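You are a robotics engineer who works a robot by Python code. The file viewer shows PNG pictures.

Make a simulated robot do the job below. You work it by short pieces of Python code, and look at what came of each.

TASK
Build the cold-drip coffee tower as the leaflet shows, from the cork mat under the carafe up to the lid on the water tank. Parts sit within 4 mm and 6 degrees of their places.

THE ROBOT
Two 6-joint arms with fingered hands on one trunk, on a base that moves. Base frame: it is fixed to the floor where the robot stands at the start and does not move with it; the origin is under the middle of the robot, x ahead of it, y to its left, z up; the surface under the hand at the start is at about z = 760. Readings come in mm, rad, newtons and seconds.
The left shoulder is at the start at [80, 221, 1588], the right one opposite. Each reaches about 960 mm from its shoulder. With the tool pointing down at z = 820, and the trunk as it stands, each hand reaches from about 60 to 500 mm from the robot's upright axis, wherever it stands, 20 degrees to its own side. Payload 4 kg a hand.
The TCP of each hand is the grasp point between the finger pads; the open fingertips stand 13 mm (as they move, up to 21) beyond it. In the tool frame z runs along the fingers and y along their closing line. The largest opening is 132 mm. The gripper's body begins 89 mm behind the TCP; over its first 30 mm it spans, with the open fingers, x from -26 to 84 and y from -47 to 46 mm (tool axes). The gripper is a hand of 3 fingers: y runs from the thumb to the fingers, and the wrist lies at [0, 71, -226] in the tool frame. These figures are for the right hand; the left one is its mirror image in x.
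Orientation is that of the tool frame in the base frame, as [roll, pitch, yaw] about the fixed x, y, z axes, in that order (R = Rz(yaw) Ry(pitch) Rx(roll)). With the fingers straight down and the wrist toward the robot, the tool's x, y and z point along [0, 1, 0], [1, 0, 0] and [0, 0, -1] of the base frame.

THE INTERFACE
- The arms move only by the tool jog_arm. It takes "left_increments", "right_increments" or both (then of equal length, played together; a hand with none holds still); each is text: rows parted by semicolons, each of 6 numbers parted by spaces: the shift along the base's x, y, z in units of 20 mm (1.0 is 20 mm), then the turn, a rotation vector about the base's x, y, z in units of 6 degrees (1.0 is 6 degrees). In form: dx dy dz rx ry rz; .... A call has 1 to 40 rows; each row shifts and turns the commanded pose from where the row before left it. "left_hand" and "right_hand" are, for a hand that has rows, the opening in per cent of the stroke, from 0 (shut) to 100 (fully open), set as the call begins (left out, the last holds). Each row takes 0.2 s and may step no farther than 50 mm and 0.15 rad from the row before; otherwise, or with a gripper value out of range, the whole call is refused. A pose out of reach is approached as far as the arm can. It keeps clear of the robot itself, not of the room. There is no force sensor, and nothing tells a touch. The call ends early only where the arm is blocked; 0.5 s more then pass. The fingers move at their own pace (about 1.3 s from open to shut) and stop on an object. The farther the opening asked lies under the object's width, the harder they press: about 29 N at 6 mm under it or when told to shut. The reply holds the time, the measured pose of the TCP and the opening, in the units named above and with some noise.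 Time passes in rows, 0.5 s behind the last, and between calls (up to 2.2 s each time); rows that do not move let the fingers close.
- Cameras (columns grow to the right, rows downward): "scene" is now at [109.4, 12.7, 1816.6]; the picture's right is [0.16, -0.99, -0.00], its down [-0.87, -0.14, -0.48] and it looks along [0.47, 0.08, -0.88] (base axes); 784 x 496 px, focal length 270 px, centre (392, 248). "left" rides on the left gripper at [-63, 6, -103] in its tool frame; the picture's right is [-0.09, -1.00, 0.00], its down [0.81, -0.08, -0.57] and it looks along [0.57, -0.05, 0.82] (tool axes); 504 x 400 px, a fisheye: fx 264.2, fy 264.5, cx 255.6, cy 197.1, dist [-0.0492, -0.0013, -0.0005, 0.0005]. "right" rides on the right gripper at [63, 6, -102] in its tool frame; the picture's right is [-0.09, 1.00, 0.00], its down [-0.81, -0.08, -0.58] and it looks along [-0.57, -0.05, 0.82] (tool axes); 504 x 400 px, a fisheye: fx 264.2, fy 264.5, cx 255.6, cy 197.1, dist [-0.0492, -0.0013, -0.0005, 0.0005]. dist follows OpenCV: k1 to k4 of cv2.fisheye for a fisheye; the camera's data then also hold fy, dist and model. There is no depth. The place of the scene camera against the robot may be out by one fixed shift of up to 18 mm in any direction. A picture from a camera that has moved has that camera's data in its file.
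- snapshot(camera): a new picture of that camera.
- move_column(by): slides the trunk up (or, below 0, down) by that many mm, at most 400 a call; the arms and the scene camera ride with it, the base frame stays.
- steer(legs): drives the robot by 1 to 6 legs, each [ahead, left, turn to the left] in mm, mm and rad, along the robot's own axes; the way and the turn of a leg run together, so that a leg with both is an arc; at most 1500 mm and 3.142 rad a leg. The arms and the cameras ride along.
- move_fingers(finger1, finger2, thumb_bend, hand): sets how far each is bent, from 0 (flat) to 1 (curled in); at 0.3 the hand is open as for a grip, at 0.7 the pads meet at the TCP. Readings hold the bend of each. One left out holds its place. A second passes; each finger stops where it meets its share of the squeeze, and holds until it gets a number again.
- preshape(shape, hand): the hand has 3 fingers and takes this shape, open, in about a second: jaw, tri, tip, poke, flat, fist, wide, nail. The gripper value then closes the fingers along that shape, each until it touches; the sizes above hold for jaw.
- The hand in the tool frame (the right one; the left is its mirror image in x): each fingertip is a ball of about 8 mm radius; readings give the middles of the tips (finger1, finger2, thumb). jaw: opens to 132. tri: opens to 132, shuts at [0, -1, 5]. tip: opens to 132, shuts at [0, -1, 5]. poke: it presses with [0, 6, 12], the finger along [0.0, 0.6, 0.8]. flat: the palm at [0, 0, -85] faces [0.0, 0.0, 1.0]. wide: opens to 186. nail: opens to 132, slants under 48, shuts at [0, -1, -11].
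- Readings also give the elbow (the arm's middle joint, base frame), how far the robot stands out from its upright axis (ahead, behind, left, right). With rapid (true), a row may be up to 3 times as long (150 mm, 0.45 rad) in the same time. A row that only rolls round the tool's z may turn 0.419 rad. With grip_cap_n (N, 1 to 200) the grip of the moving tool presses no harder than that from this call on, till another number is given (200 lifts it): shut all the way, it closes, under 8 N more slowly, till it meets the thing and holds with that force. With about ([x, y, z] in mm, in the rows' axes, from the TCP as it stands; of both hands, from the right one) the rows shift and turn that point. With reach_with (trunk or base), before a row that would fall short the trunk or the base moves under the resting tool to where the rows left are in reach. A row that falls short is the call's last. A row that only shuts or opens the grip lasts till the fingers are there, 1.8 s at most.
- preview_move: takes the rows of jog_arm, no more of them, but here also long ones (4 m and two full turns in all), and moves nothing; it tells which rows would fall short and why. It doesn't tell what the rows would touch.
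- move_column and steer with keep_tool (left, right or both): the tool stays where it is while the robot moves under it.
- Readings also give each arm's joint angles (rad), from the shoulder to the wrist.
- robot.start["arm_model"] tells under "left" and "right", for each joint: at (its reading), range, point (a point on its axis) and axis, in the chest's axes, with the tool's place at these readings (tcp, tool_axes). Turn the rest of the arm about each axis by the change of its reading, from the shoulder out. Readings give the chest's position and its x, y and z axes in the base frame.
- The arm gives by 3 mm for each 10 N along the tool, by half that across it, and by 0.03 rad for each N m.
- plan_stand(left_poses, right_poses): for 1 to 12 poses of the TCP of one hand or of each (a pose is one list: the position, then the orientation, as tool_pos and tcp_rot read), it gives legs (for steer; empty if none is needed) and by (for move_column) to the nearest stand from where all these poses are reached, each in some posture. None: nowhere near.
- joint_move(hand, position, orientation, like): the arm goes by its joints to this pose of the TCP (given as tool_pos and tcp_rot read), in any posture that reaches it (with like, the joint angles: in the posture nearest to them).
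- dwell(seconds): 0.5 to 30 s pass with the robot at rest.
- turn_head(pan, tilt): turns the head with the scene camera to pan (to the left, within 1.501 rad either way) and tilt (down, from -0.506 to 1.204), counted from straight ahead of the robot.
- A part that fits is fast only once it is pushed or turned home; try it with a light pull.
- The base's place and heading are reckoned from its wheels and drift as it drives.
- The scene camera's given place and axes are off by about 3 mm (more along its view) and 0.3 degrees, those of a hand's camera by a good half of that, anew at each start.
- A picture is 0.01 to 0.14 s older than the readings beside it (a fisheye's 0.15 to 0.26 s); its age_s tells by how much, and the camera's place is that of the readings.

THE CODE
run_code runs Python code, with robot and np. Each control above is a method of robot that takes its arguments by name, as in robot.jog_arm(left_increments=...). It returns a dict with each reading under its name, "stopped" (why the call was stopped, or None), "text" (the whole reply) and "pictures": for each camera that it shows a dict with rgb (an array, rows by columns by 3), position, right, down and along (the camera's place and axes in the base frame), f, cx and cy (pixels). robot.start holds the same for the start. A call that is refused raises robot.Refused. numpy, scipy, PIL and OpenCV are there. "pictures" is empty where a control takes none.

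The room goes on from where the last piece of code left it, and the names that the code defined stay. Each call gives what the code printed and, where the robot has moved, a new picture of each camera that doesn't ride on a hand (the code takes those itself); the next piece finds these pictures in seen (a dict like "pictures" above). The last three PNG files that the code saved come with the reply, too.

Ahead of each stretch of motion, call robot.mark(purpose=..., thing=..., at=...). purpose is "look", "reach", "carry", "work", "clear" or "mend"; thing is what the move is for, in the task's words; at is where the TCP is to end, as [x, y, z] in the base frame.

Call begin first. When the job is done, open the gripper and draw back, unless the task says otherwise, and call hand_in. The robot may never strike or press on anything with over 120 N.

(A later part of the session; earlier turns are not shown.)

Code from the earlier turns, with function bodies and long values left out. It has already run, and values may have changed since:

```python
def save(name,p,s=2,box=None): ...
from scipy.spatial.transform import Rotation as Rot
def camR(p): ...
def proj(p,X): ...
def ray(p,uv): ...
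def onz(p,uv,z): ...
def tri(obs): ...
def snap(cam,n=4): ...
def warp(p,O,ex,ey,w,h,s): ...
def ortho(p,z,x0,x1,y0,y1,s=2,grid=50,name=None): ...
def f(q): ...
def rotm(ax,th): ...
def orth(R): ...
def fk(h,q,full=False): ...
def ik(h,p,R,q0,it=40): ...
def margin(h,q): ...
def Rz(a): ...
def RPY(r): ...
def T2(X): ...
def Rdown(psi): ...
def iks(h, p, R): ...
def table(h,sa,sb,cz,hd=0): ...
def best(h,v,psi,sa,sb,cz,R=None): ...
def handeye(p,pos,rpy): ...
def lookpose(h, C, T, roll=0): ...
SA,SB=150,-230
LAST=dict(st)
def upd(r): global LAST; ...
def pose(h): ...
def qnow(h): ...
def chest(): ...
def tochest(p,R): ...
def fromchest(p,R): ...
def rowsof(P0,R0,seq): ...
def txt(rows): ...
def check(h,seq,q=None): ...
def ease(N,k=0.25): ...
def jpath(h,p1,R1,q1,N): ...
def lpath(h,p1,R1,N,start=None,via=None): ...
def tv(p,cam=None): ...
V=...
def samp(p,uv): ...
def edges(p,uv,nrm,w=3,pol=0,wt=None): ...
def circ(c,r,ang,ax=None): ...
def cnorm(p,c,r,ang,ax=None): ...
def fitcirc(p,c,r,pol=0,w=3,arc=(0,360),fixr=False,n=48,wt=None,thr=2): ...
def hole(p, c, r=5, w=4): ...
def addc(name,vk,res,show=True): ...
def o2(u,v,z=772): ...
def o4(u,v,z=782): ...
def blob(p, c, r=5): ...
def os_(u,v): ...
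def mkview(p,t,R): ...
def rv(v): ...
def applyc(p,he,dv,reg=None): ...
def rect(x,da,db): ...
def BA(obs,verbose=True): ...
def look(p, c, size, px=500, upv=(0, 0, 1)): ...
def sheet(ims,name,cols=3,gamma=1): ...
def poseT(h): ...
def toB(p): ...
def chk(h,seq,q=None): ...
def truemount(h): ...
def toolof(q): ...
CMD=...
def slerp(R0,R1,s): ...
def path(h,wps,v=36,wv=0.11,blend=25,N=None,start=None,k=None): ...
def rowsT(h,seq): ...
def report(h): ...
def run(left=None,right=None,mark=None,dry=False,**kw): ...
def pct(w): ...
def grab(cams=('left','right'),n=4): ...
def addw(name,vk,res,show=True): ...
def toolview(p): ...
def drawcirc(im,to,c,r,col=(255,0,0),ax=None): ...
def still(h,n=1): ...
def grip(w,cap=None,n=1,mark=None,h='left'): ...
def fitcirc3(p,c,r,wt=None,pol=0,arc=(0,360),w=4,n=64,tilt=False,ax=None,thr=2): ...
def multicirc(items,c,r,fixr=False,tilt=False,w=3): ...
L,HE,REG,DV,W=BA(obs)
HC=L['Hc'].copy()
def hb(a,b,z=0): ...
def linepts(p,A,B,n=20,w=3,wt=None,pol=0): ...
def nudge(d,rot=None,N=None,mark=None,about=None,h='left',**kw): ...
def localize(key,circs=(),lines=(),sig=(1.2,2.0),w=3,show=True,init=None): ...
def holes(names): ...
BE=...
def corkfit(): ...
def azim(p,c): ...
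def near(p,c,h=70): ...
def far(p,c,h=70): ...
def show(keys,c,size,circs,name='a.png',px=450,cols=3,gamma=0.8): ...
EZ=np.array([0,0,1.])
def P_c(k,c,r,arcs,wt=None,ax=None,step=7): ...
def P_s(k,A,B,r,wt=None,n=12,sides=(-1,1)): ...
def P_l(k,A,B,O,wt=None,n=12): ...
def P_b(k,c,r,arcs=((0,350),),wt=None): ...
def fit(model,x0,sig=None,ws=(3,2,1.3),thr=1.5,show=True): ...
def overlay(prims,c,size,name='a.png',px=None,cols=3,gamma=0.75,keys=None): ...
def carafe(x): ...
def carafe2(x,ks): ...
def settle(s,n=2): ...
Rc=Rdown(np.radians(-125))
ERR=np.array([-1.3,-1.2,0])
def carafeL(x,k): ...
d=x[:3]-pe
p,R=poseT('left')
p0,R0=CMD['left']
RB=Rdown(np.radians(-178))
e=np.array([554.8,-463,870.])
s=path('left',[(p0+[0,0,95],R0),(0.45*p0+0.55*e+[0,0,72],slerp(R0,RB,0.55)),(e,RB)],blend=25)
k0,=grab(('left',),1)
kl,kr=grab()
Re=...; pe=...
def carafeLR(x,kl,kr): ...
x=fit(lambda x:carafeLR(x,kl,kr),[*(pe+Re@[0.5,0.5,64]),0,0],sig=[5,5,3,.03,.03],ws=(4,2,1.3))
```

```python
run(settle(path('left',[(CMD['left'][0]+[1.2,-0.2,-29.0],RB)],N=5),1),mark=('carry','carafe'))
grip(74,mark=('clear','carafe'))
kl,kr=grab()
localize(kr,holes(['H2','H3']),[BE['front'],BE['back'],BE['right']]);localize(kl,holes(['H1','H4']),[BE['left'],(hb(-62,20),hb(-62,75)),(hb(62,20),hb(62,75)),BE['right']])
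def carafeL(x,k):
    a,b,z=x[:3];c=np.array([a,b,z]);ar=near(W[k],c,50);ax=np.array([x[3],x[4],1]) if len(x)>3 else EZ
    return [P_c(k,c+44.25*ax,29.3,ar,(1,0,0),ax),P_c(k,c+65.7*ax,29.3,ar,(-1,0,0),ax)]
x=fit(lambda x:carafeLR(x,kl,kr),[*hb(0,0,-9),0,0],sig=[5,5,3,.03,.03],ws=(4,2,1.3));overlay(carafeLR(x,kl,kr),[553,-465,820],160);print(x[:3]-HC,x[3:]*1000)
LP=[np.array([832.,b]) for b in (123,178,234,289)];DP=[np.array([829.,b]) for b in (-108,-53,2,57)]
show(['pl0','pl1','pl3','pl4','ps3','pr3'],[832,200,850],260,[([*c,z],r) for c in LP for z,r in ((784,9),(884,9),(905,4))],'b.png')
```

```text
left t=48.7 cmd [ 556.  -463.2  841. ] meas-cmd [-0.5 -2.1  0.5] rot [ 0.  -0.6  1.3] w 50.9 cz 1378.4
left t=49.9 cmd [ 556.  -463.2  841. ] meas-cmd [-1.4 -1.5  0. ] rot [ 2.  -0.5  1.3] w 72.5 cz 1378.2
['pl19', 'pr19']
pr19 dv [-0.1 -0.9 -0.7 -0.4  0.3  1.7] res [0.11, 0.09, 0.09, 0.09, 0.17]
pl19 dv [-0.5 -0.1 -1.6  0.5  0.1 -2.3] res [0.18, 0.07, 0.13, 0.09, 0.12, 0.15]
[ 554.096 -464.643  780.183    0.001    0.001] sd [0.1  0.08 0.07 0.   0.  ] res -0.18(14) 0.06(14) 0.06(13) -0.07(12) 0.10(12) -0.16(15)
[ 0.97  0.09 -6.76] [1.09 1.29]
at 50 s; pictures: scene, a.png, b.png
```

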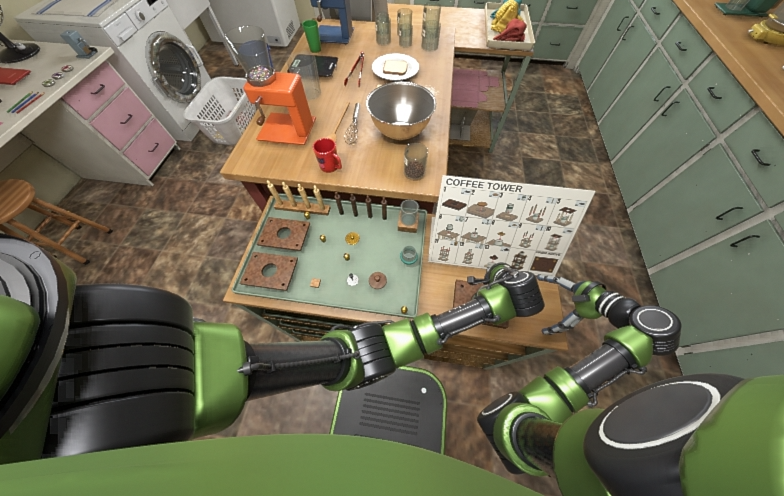

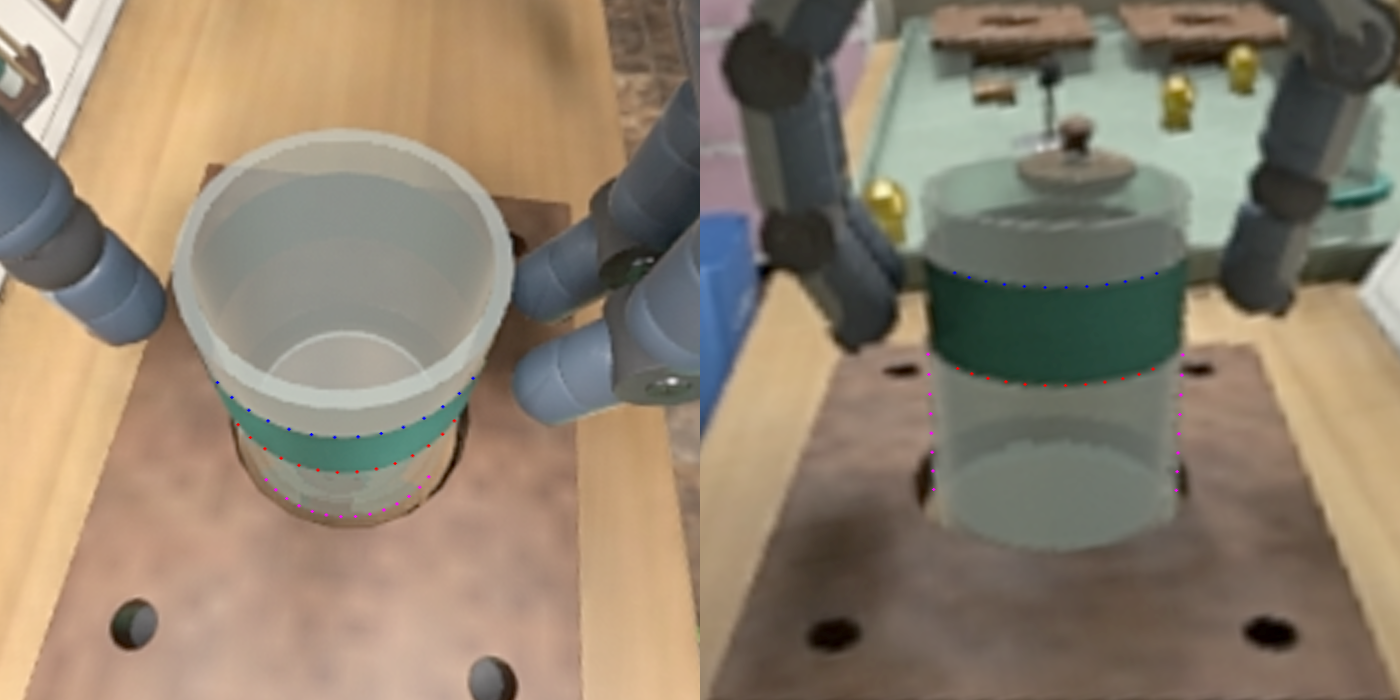

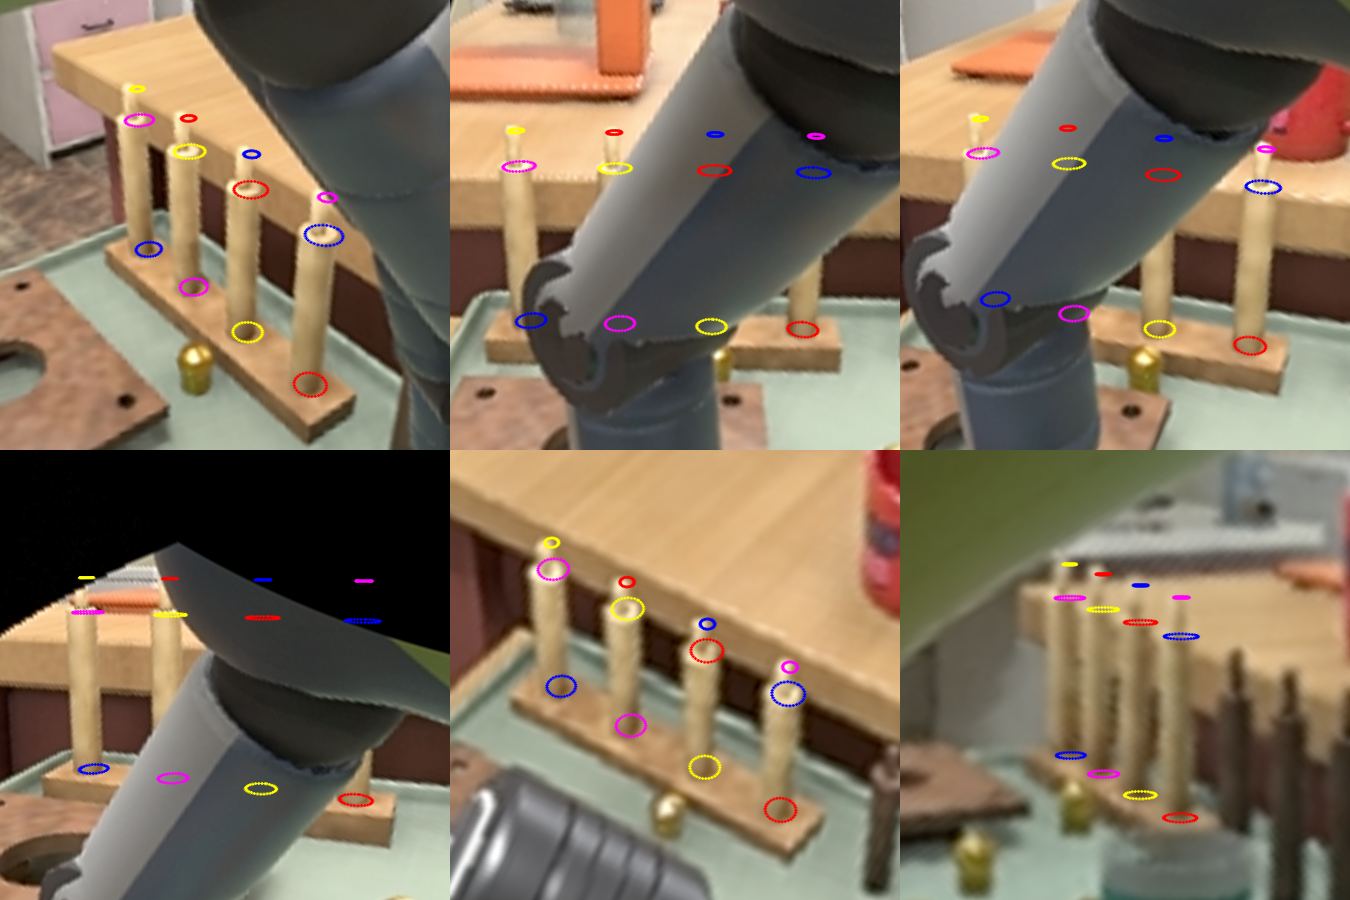

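```python
def postm(x,ks,zr):
    a,b,r=x;return [P_s(k,[a,b,zr[0]],[a,b,zr[1]],r,None,10) for k in ks]
LP=[]
for c,ks in (((831,125),('pl0','pl3','ps3','pr3')),((830,181),('pl0','ps3')),((829,237),('pl0','ps3','pl4')),((828,293),('pl0','ps3','pl4','pl1'))):
    x=fit(lambda x:postm(x,ks,(795,875)),[*c,9],sig=[4,4,.3],ws=(2,1.5,1.2));LP.append(x[:2])
DP=[]
for c,ks in (((833,-109),('pl0','pl3','pl1','ps3','pl14')),((832,-53),('pl0','pl3','pl1','ps3','pl13')),((831,2),('pl3','pl1','ps3','pl13')),((830,57),('pl3','pl1','ps3','pl13'))):
    x=fit(lambda x:postm(x,ks,(775,815)),[*c,9],sig=[4,4,.3],ws=(3,1.5,1.2));DP.append(x[:2])
show(['pl0','pl3'],[*LP[0],845],150,[([*LP[0],z],r) for z,r in ((783,9),(885,9),(907,3))],'a.png',700)
show(['pl0','pl13'],[*DP[1],830],150,[([*DP[1],z],r) for z,r in ((767,9),(867,9),(889,3))],'b.png',700)
show(['ps3','pl3','ps0'],[935,135,860],250,[([935,135,z],38) for z in (823,915)],'c.png')
```

```text
[828.981 124.231   8.974] sd [0.26 0.19 0.09] res -0.03(20) 0.14(20) -0.09(17) -0.19(20)
[827.668 178.534   9.068] sd [0.88 0.98 0.13] res -0.05(18) 0.03(18)
[827.502 234.7     9.118] sd [0.31 0.29 0.1 ] res -0.06(18) -0.10(16) 0.08(13)
[826.817 290.007   9.024] sd [0.24 0.18 0.08] res -0.01(17) -0.10(15) -0.06(17) 0.06(18)
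[ 831.625 -110.568    8.697] sd [0.34 0.1  0.05] res 0.01(20) -0.01(19) -0.06(17) 0.18(20) -0.01(20)
[829.41  -55.2     8.645] sd [0.27 0.08 0.07] res -0.00(20) -0.09(20) 0.12(18) 0.14(20) -0.01(20)
[828.686  -0.421   8.701] sd [0.18 0.08 0.06] res -0.11(18) 0.02(17) 0.18(20) 0.01(20)
[828.237  54.424   8.662] sd [0.15 0.09 0.06] res 0.05(18) -0.02(18) 0.21(20) -0.05(20)
Traceback (most recent call last):
  File "code41", line 12, in <module>
    show(['ps3','pl3','ps0'],[935,135,860],250,[([935,135,z],38) for z in (823,915)],'c.png')
    ~~~~^^^^^^^^^^^^^^^^^^^^^^^^^^^^^^^^^^^^^^^^^^^^^^^^^^^^^^^^^^^^^^^^^^^^^^^^^^^^^^^^^^^^^
  File "code31", line 14, in show
    im,to,_=look(W[k],c,size,px);im=(255*(im/255.)**gamma).astype(np.uint8)
                 ~^^^
KeyError: 'ps0'
at 50 s; pictures: a.png, b.png
```

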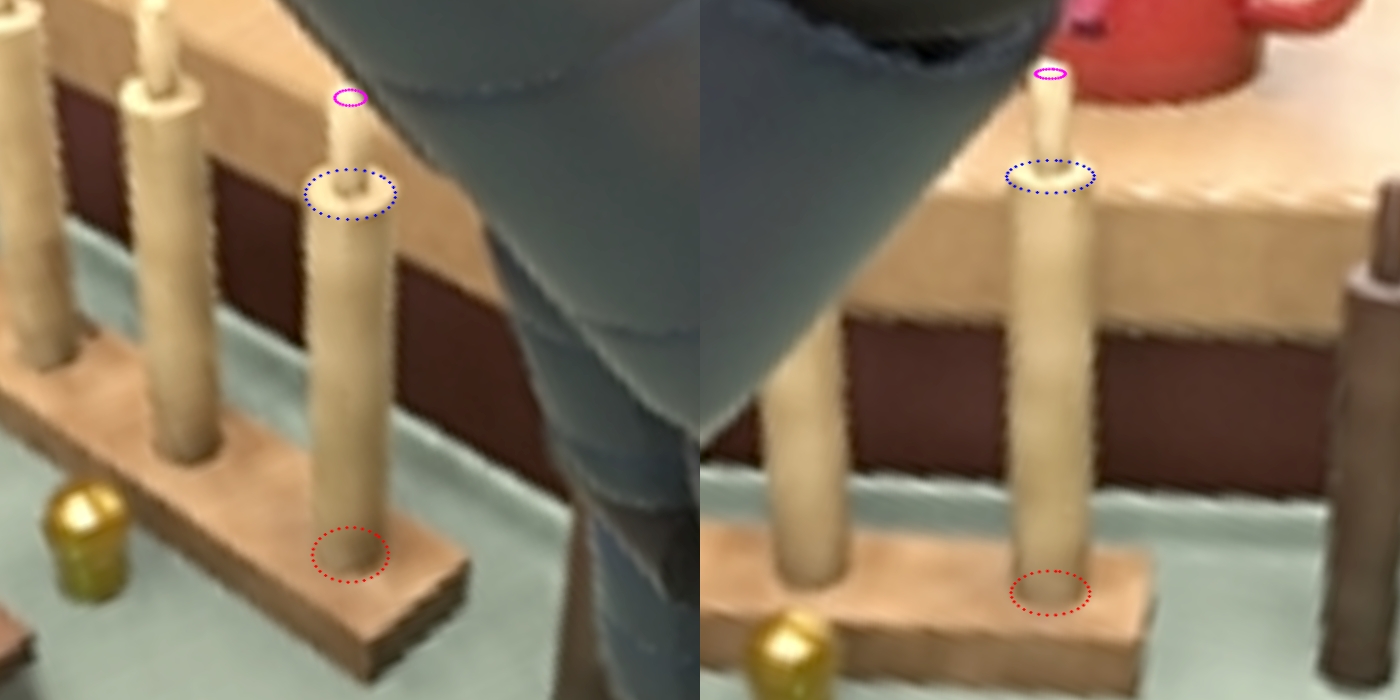

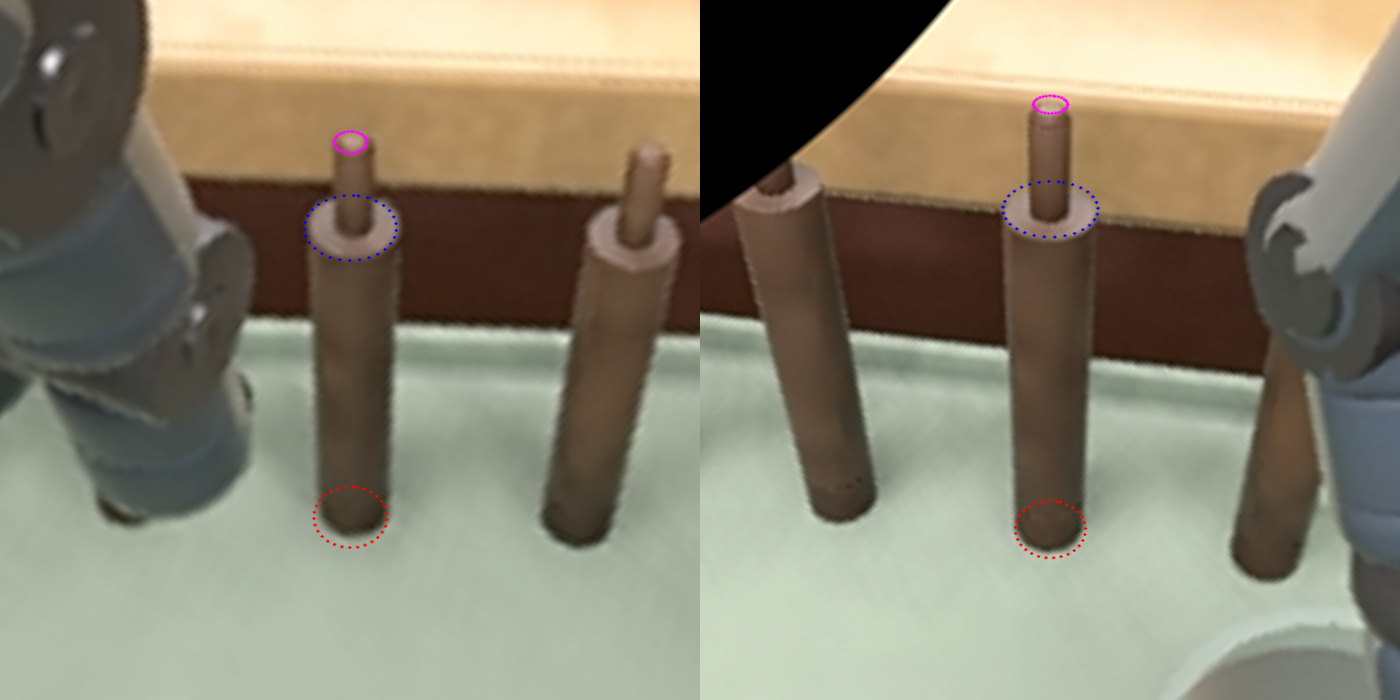

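```python
show(['ps3','pl3'],[950,135,870],250,[([950,140,z],38) for z in (835,925)],'c.png',700)
ortho(W['pl3'],835,860,1060,-150,300,2,name='a.png');ortho(W['ps3'],835,860,1060,-150,300,2,name='b.png')
for i,c in enumerate(LP):
    print(i,[round(best('left',(*c,z),psi,SA-6,SB,1378)[0],2) for psi in (-140,-130,-120) for z in (875,940)])
```

```text
0 [np.float64(0.44), np.float64(0.37), np.float64(0.63), np.float64(0.55), np.float64(0.69), np.float64(0.55)]
1 [np.float64(0.35), np.float64(0.29), np.float64(0.55), np.float64(0.47), np.float64(0.73), np.float64(0.61)]
2 [np.float64(0.26), np.float64(0.21), np.float64(0.47), np.float64(0.4), np.float64(0.67), np.float64(0.58)]
3 [np.float64(0.17), np.float64(0.14), np.float64(0.4), np.float64(0.33), np.float64(0.61), np.float64(0.52)]
at 50 s; pictures: c.png, a.png, b.png
```

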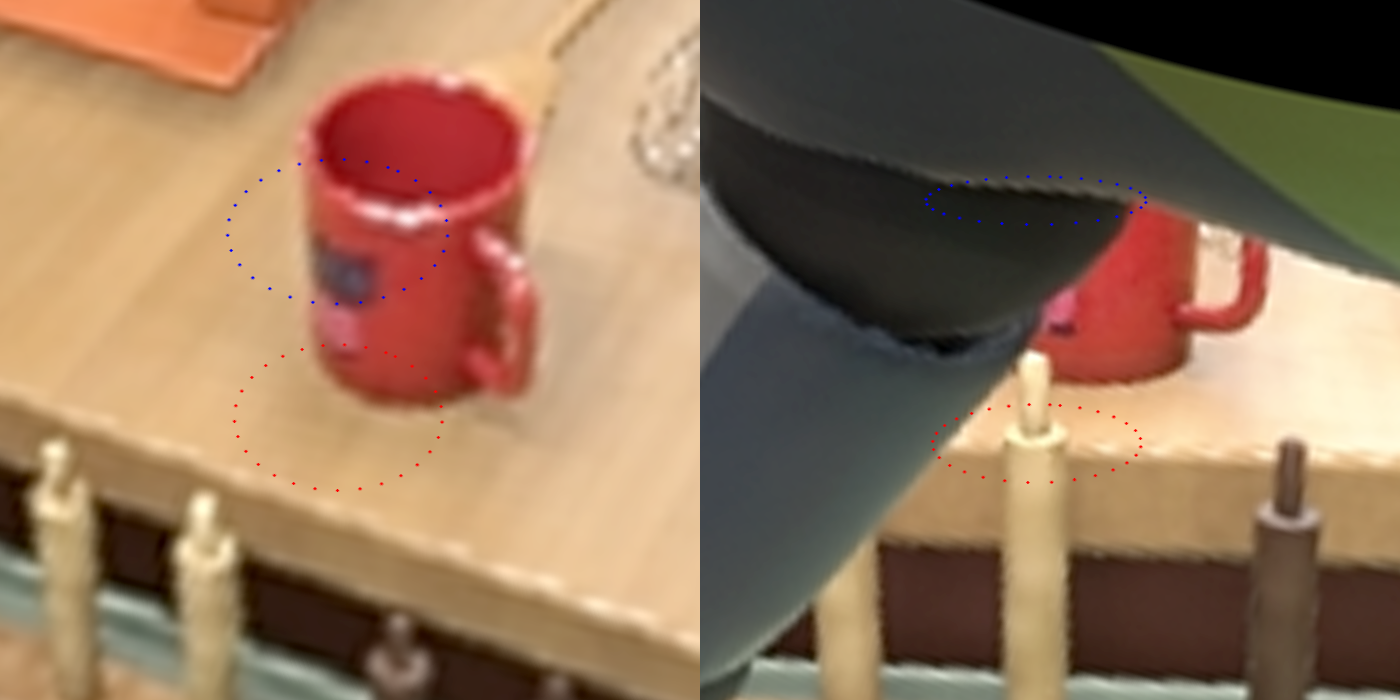

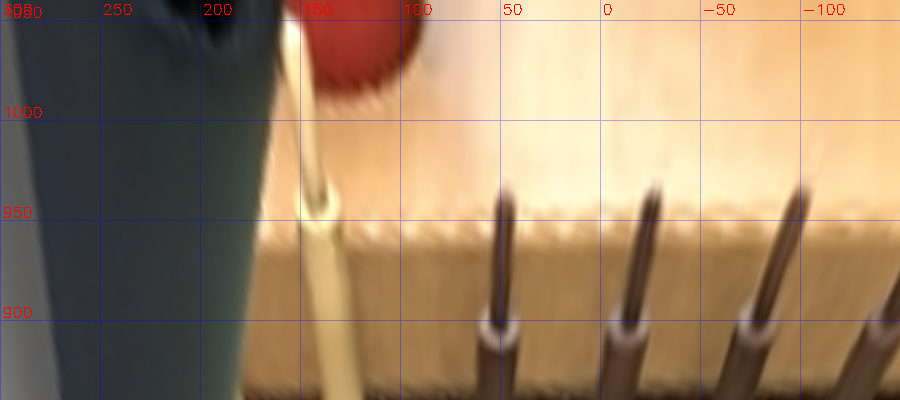

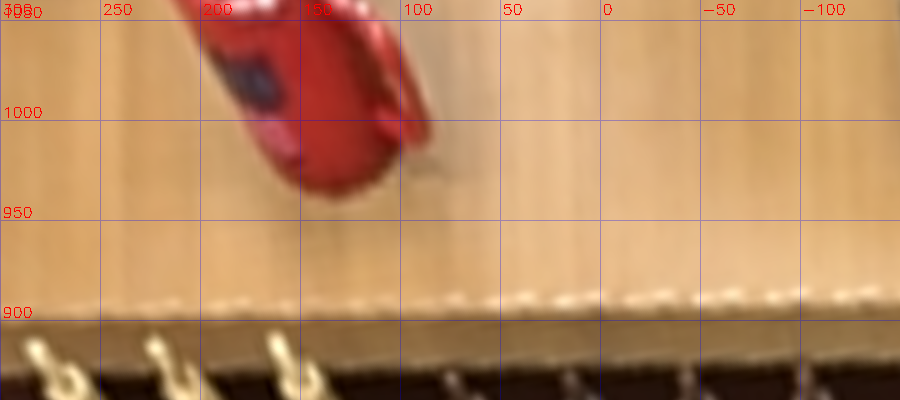

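```python
ERR=np.array([-1.3,-0.8,-0.3]);YOFF=2.7
def overpost(c,psi,z):
    R=Rdown(np.radians(psi));return np.array([c[0],c[1],z])-R[:,1]*YOFF-ERR,R
p0,R0=CMD['left'];g,Rg=overpost(LP[0],-135,932)
s1=path('left',[(p0+[0,0,75],R0),([740,0,950],slerp(R0,Rg,0.8)),(g,Rg)],blend=30,v=38)
print(np.round([p for p,R in s1]))
run(settle(s1),mark=('reach','light post 1'))
```

```text
[[ 556. -463.  849.]
 [ 556. -463.  869.]
 [ 557. -462.  899.]
 [ 564. -443.  917.]
 [ 577. -411.  920.]
 [ 590. -377.  922.]
 [ 603. -344.  925.]
 [ 617. -311.  927.]
 [ 630. -277.  930.]
 [ 643. -244.  932.]
 [ 656. -210.  935.]
 [ 670. -177.  937.]
 [ 683. -143.  939.]
 [ 696. -110.  942.]
 [ 710.  -77.  944.]
 [ 723.  -43.  947.]
 [ 737.  -10.  949.]
 [ 755.   21.  947.]
 [ 776.   50.  943.]
 [ 797.   79.  939.]
 [ 816.  105.  935.]
 [ 828.  121.  933.]
 [ 832.  127.  932.]]
left t=55.5 cmd [832.2 126.9 932.3] meas-cmd [-1.4  0.8  0.1] rot [3.1 4.  1.8] w 72.9 cz 1377.8
at 55 s; pictures: scene
```

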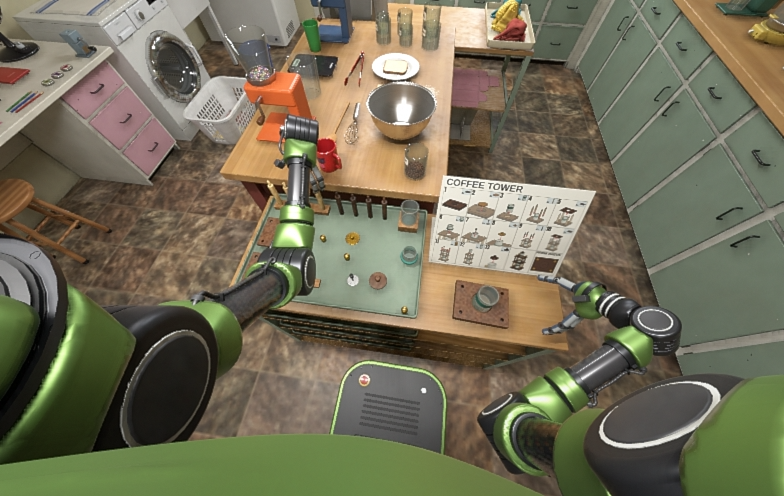

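```python
kl,kr=grab()
def standing(x,k,Lb=100,r=9,rp=4):
    c=np.array(x[:3]);return [P_s(k,c+[0,0,6],c+[0,0,Lb-6],r,None,14),P_c(k,c+[0,0,Lb],r,near(W[k],c,75)),P_c(k,c+[0,0,Lb],r,[(azim(W[k],c)+95,azim(W[k],c)+140),(azim(W[k],c)-140,azim(W[k],c)-95)]),P_c(k,c,r,near(W[k],c,60)),P_s(k,c+[0,0,Lb+3],c+[0,0,Lb+18],rp,None,6)]
x=fit(lambda x:standing(x,kl),[*LP[0],786],sig=[3,3,2],ws=(3,2,1.3));overlay(standing(x,kl),[*LP[0],880],120,px=800)
pe,Re=toolof(W[kl]);print('in tool',Re.T@(x-pe),pe-CMD['left'][0]);save('l.png',V[kl],2)
```

```text
['pl20', 'pr20']
[827.35  124.639 785.998] sd [0.13 0.12 0.5 ] res 0.05(27) 0.12(18) 0.18(12) -0.08(13) -0.17(10)
in tool [  1.27   4.85 145.94] [-1.77  1.74 -0.36]
at 55 s; pictures: a.png, l.png
```

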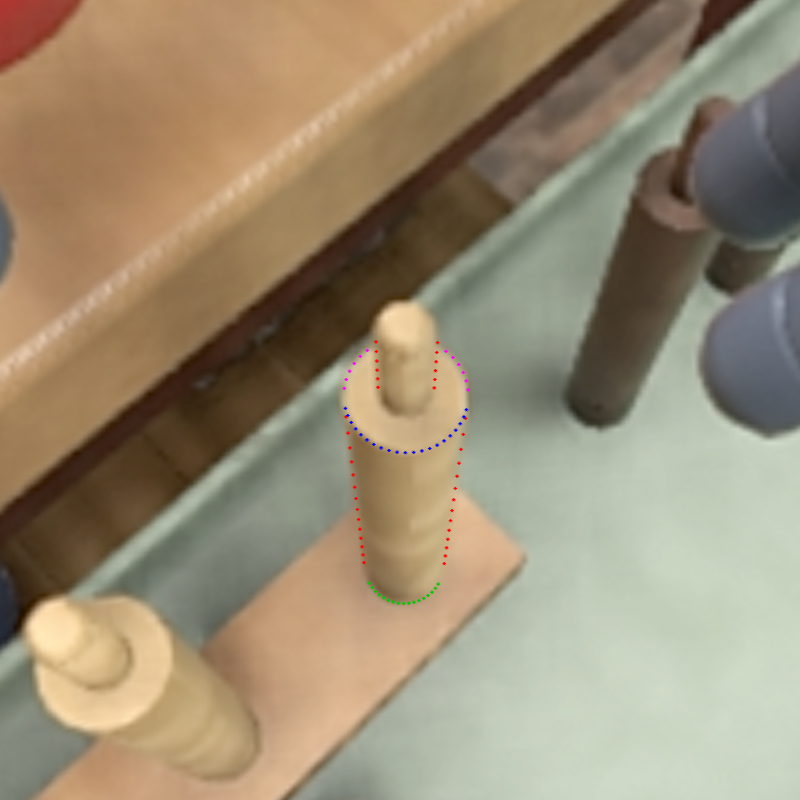

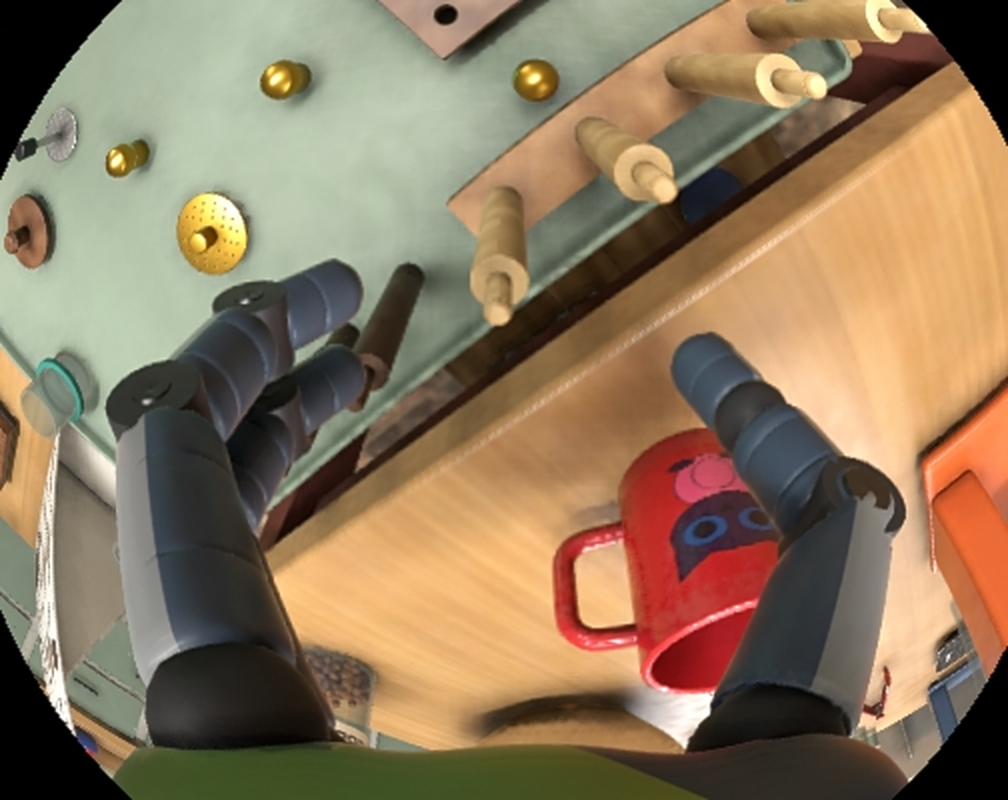

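```python
def godown(c,k,dz_top,w_open,mark,yoff=YOFF,N=None):
    """c: axis point (z = reference); TCP ends dz_top over it"""
    pe,Re=toolof(W[k]);t=np.array(c[:3])+[0,0,dz_top]-Re[:,1]*yoff*np.array([1,1,0]);d=t-pe
    p0,R0=CMD['left'];lat=d*[1,1,0]
    s=path('left',[(p0+lat+[0,0,0.3*d[2]],R0),(p0+d,R0)],blend=6,v=30,N=N)
    return run(s,mark=mark,left_hand=pct(w_open))
godown(x,kl,86,36,('reach','light post 1'))
p,R=poseT('left');assert Rot.from_matrix(R@CMD['left'][1].T).magnitude()<0.015 and abs(p[2]-CMD['left'][0][2])<4
grip(0,cap=10,n=2);print(LAST['left_fingertips'])
k0=kl;kl,=grab(('left',))
def heldL(x,k,Lb=100,r=9,rp=4,lo=55):
    c=np.array(x[:3]);ax=np.array([x[3],x[4],1]);ax/=np.linalg.norm(ax);A=azim(W[k],c)
    return [P_s(k,c+ax*3,c+ax*lo,r,None,14),P_c(k,c,r,[(A-65,A+65)],None,ax,10),P_c(k,c+ax*Lb,r,[(A-70,A+70),(A+90,A+130),(A-130,A-90)],None,ax,10),P_s(k,c+ax*(Lb+8),c+ax*(Lb+18),rp,None,5)]
pe,Re=toolof(W[kl])
x=fit(lambda x:heldL(x,kl),[*(pe+Re@[0,YOFF,86]),0,0],sig=[3,3,2,.05,.05],ws=(4,2,1.3));overlay(heldL(x,kl),[*LP[0],860],90,px=900)
print('in tool',Re.T@(x[:3]-pe),Re.T@[x[3],x[4],1])
```

```text
left t=57.0 cmd [831.  124.8 872.4] meas-cmd [0.2 0.1 0.4] rot [1.7 5.4 1.8] w 36.1 cz 1377.8
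left t=58.8 cmd [831.  124.8 872.4] meas-cmd [-0.   0.2  0.3] rot [1.7 5.4 1.8] w 9.0 cz 1377.8
[[-11.8, 13.2, 5.0], [12.1, 11.0, 4.1], [0.2, -12.8, 3.7]]
['pl21']
[829.537 124.685 785.424  -0.     -0.003] sd [0.13 0.1  0.42 0.   0.  ] res 0.01(24) 0.00(11) 0.05(22) -0.16(9)
in tool [-1.09  0.97 86.87] [-0.    0.01 -1.  ]
at 59 s; pictures: scene, a.png
```

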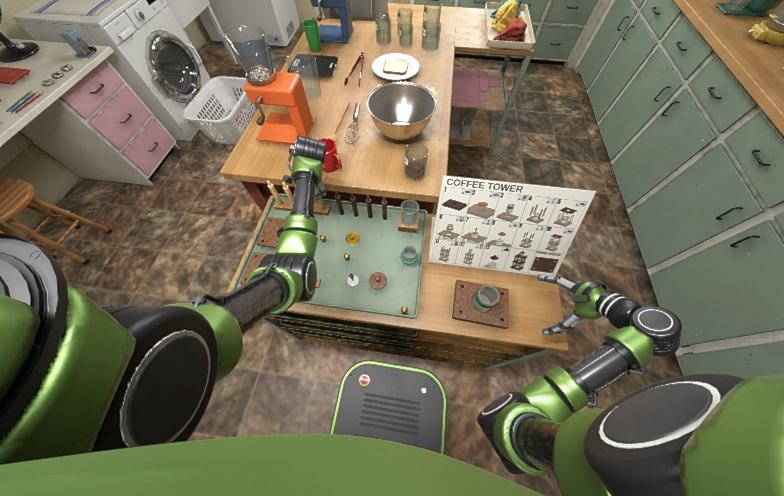

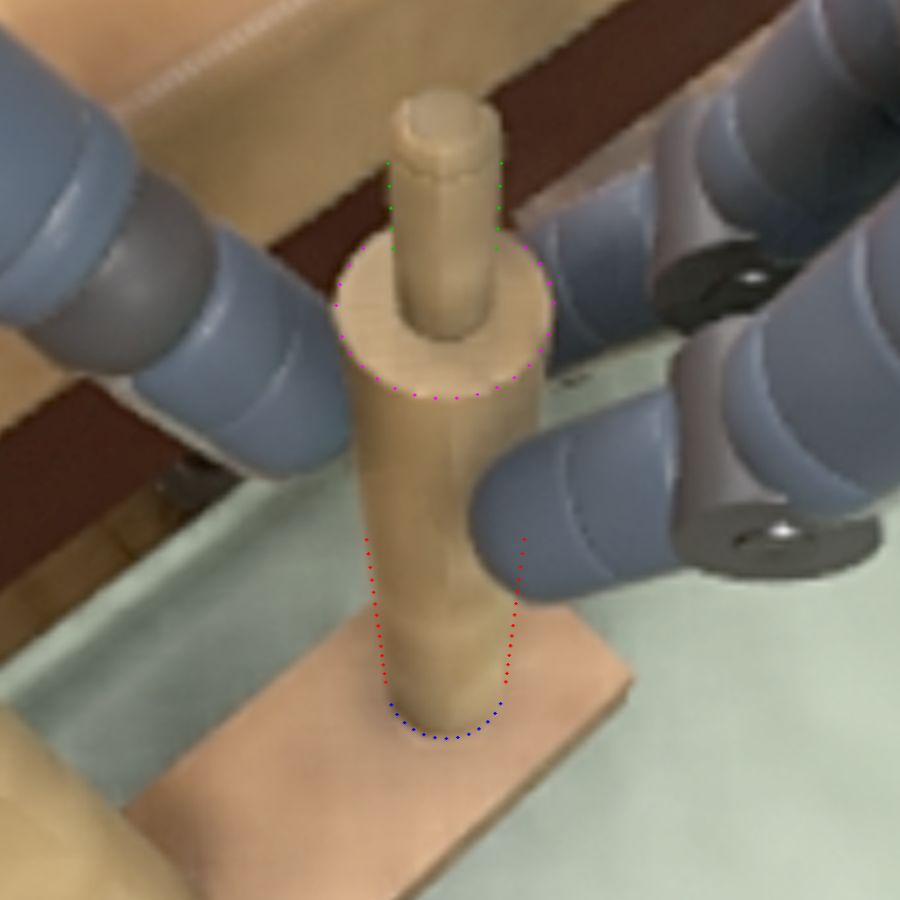

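```python
INT=Re.T@(x[:3]-pe)
RP=Rdown(np.radians(-175));ERRT=np.array([-1.6,-1.5,-0.5])
p0,R0=CMD['left'];e=L['H3']+[0,0,24]-RP@INT-ERRT
s=path('left',[(p0+[0,0,62],R0),([765,95,955],slerp(R0,RP,0.15)),([e[0]+8,e[1]+25,950],RP),(e,RP)],blend=22,v=38)
print(np.round([p for p,R in s]))
run(settle(s),mark=('carry','light post 1'))
kl,kr=grab();save('l.png',V[kl],2)
def locbase(kl,kr,hl,hr):
    localize(kl,holes(hl),[BE['left'],BE['front'],BE['back'],BE['right']]);localize(kr,holes(hr),[BE['front'],BE['back'],BE['right']])
locbase(kl,kr,['H4'],['H1','H2','H3','H4'])
pe,Re=toolof(W[kl]);print('tool',pe-CMD['left'][0],Rot.from_matrix(Re@RP.T).as_rotvec()*1000)
def heldR(x,k,Lb=100,r=9,hi=65,peg=True):
    c=np.array(x[:3]);ax=np.array([x[3],x[4],1]);ax/=np.linalg.norm(ax);A=azim(W[k],c)
    return [P_s(k,c+ax*3,c+ax*hi,r,None,16),P_c(k,c,r,[(A-75,A-30),(A+30,A+75)],None,ax,10)]+([P_s(k,c-ax*6,c-ax*9,4,None,3)] if peg else [])
M=lambda x:heldL(x,kl,lo=35)+heldR(x,kr)
x=fit(M,[*(pe+Re@INT),0,0],sig=[3,3,2,.05,.05],ws=(3,2,1.3));overlay(M(x)+[P_c(k,L['H3'],5.25,[(0,350)],step=20) for k in (kl,kr)],L['H3']+[0,0,45],140)
print('off',x[:3]-L['H3'],'tilt',x[3:]*1000,'in tool',Re.T@(x[:3]-pe))
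```

```text
[[ 831.  125.  880.]
 [ 831.  125.  900.]
 [ 827.  123.  929.]
 [ 801.  111.  944.]
 [ 771.   94.  953.]
 [ 757.   64.  955.]
 [ 747.   28.  954.]
 [ 737.   -7.  954.]
 [ 728.  -42.  954.]
 [ 718.  -77.  954.]
 [ 709. -113.  953.]
 [ 699. -148.  953.]
 [ 690. -183.  953.]
 [ 680. -218.  952.]
 [ 671. -253.  952.]
 [ 661. -289.  952.]
 [ 652. -324.  951.]
 [ 642. -359.  951.]
 [ 633. -394.  951.]
 [ 623. -429.  951.]
 [ 614. -465.  950.]
 [ 605. -498.  946.]
 [ 599. -516.  924.]
 [ 597. -524.  905.]
 [ 595. -528.  898.]]
left t=64.6 cmd [ 595.4 -527.9  898.3] meas-cmd [-0.5 -2.2 -1. ] rot [1.9 0.8 5. ] w 9.4 cz 1378.8
['pl22', 'pr22']
pl22 dv [ 0.1 -1.5 -1.7 -0.9 -0.7 -0.6] res [0.08, 0.11, 0.22]
pr22 dv [ 0.9 -1.   1.   0.2  1.4  1.5] res [0.1, 0.11, 0.12, 0.1, 0.11, 0.11, 0.22]
tool [-0.79 -2.74 -2.13] [-0.95 -0.35  1.64]
[ 595.66  -530.044  809.372   -0.03    -0.002] sd [0.05 0.08 0.14 0.   0.  ] res 0.03(18) 0.02(11) 0.02(22) -0.04(9) 0.23(31) 0.06(8) -0.57(6)
off [ 2.88 -1.61 22.43] tilt [-29.97  -1.71] in tool [-0.62 -1.04 86.82]
at 65 s; pictures: scene, l.png, a.png
```

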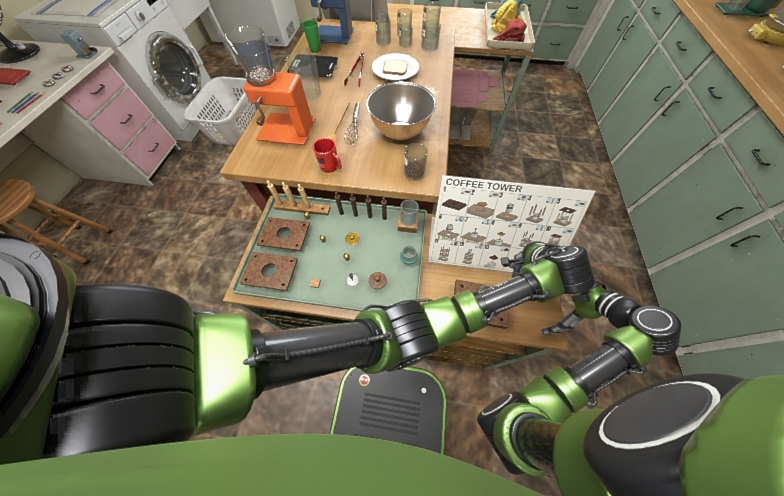

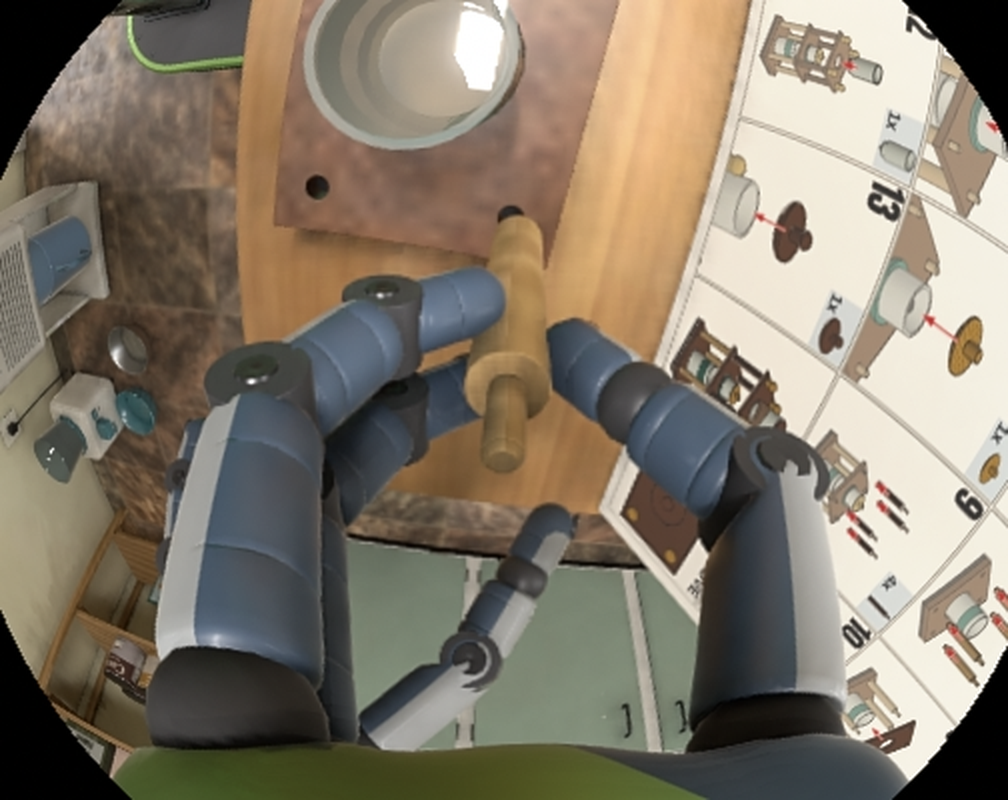

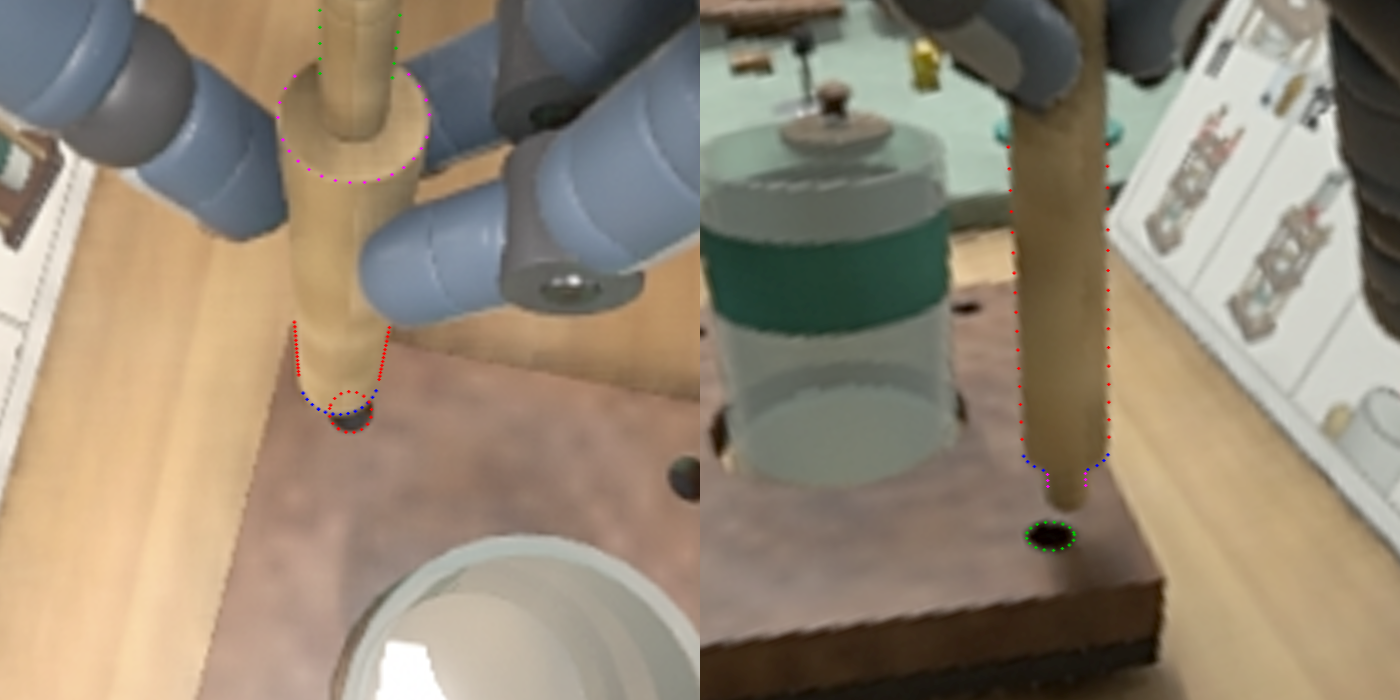

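```python
locbase(kl,kr,['H2'],['H1','H2','H3','H4']);pe,Re=toolof(W[kl])
x=fit(M,x,sig=[3,3,2,.05,.05],ws=(2,1.3));print('off',x[:3]-L['H3'],'tilt',x[3:]*1000)
def aligned(x,pe,target):
    """new commanded pose that puts point x[:3] on target and the axis upright"""
    ax=np.array([x[3],x[4],1]);ax/=np.linalg.norm(ax);Q=rv(np.cross(ax,EZ));p0,R0=CMD['left']
    return p0+(np.asarray(target)+Q@(pe-x[:3]))-pe,Q@R0
p1,R1=aligned(x,pe,L['H3']+[0,0,15.5])
run(settle(path('left',[(p1,R1)],N=3)),mark=('carry','light post 1'))
INT=Re.T@(x[:3]-pe);kl,kr=grab();locbase(kl,kr,['H2'],['H1','H2','H4']);pe,Re=toolof(W[kl]);print('tool',pe-CMD['left'][0],Rot.from_matrix(Re@R1.T).as_rotvec()*1000)
x=fit(M,[*(pe+Re@INT),0,0],sig=[3,3,2,.05,.05],ws=(3,2,1.3));overlay(M(x)+[P_c(k,L['H3'],5.25,[(0,350)],step=20) for k in (kl,kr)],L['H3']+[0,0,15],70)
print('off',x[:3]-L['H3'],'tilt',x[3:]*1000,'in tool',Re.T@(x[:3]-pe))
```

```text
pl22 dv [-0.  -1.1 -1.5 -2.  -1.2 -1.6] res [0.11, 0.16, 0.15, 0.28]
pr22 dv [ 0.9 -1.   1.   0.2  1.4  1.5] res [0.1, 0.11, 0.12, 0.1, 0.11, 0.11, 0.22]
[ 595.675 -529.931  809.286   -0.031   -0.002] sd [0.05 0.09 0.14 0.   0.  ] res 0.06(18) -0.06(11) -0.06(22) -0.06(9) 0.23(31) 0.05(8) -0.57(6)
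off [ 2.9  -1.5  22.34] tilt [-30.98  -1.65]
left t=65.8 cmd [ 595.2 -526.3  891.5] meas-cmd [-0.3 -2.5 -0.4] rot [ 1.1 -1.3  1. ] w 9.4 cz 1378.8
['pl23', 'pr23']
pl23 dv [-0.3 -0.1 -0.8 -0.1 -0.1 -0.2] res [0.1, 0.12, 0.1, 0.51]
pr23 dv [ 0.6 -0.8  0.7  0.4  0.5  1.2] res [0.11, 0.1, 0.08, 0.12, 0.16, 0.24]
tool [-0.74 -2.79 -0.8 ] [ 1.03 -0.45  1.72]
[ 592.676 -528.428  804.242    0.003    0.001] sd [0.06 0.1  0.21 0.   0.  ] res -0.10(17) 0.06(12) -0.03(20) -0.08(8) 0.21(30) -0.26(7) -0.81(6)
off [-0.1  0.  17.3] tilt [3.21 1.23] in tool [-0.64 -0.87 86.44]
at 66 s; pictures: scene, a.png
```

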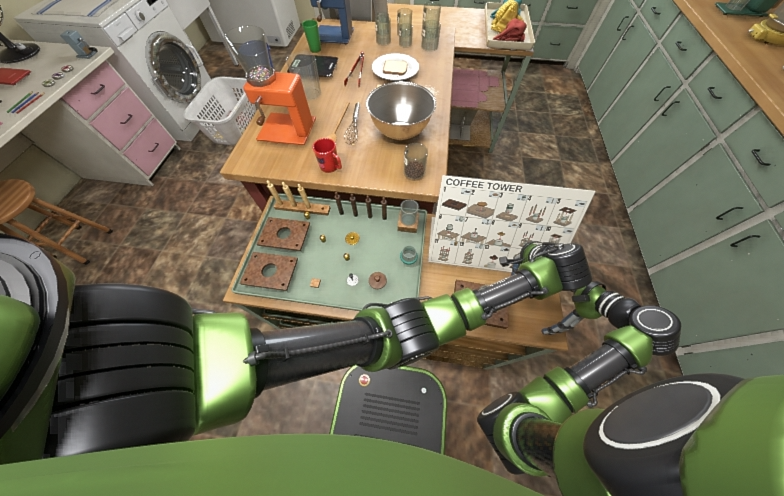

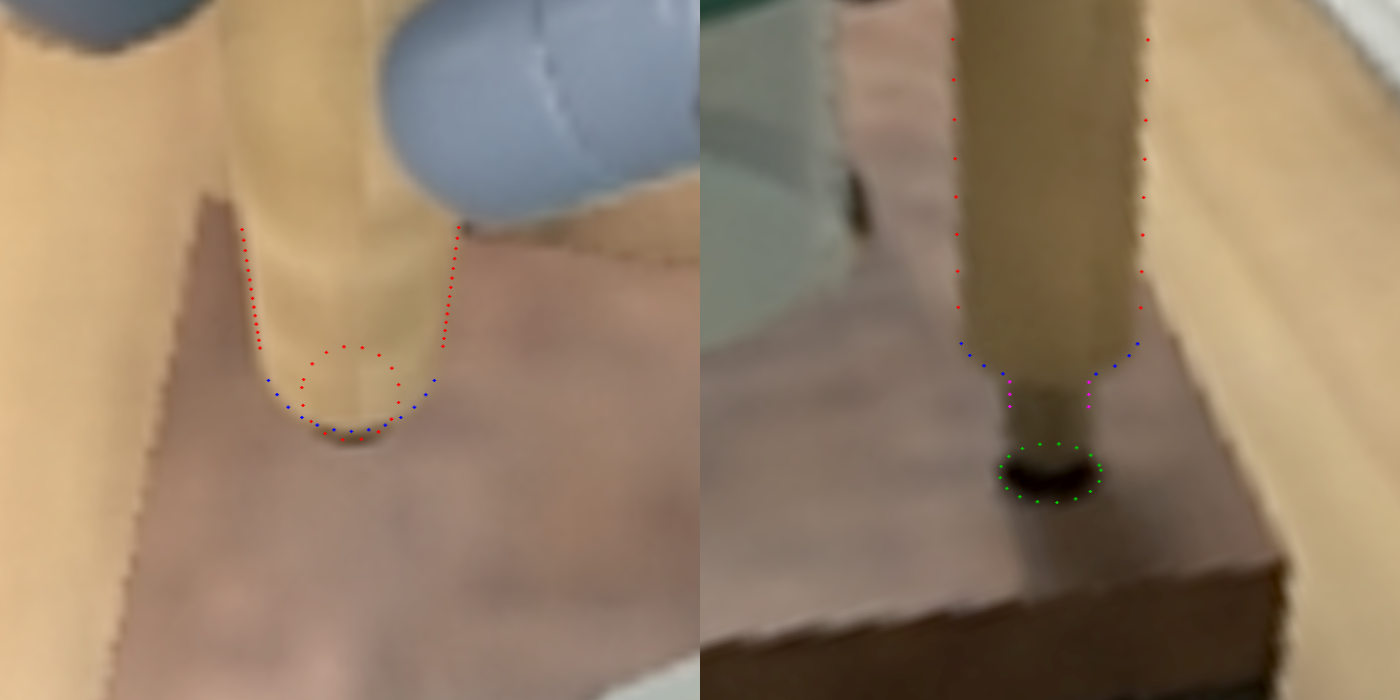

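```python
p0,R0=CMD['left']
run(settle(path('left',[(p0+[0.1,0,-18.0],R0)],N=5),1),mark=('carry','light post 1'))
INT=Re.T@(x[:3]-pe);kl,kr=grab();locbase(kl,kr,['H2'],['H1','H2']);pe,Re=toolof(W[kl]);print('tool',pe-CMD['left'][0],Rot.from_matrix(Re@R0.T).as_rotvec()*1000)
M2=lambda x:heldL(x,kl,lo=35)+heldR(x,kr,peg=False)
x=fit(M2,[*L['H3'],0,0],sig=[3,3,2,.05,.05],ws=(3,2,1.3));overlay(M2(x),L['H3']+[0,0,15],70)
print('off',x[:3]-L['H3'],'tilt',x[3:]*1000,'in tool',Re.T@(x[:3]-pe))
```

```text
left t=67.1 cmd [ 595.3 -526.3  873.5] meas-cmd [ 0.5 -2.1  1.8] rot [-0.9 -1.5  1. ] w 9.6 cz 1378.0
['pl24', 'pr24']
pl24 dv [-0.6  0.2 -0.5 -0.3 -0.3 -1.4] res [0.07, 0.21, 0.27, 0.13]
pr24 dv [ 0.7 -1.2  0.7  0.6 -0.   0.6] res [0.12, 0.09, 0.1, 0.11, 0.25]
tool [-0.54 -2.77  1.25] [-1.31 -1.8   1.09]
[ 593.302 -528.745  788.396   -0.001    0.003] sd [0.05 0.12 0.25 0.   0.  ] res 0.10(28) 0.01(11) -0.04(20) -0.12(9) 0.37(31) -0.29(5)
off [ 0.52 -0.31  1.45] tilt [-0.78  3.5 ] in tool [-0.49 -1.06 86.33]
at 67 s; pictures: scene, a.png
```

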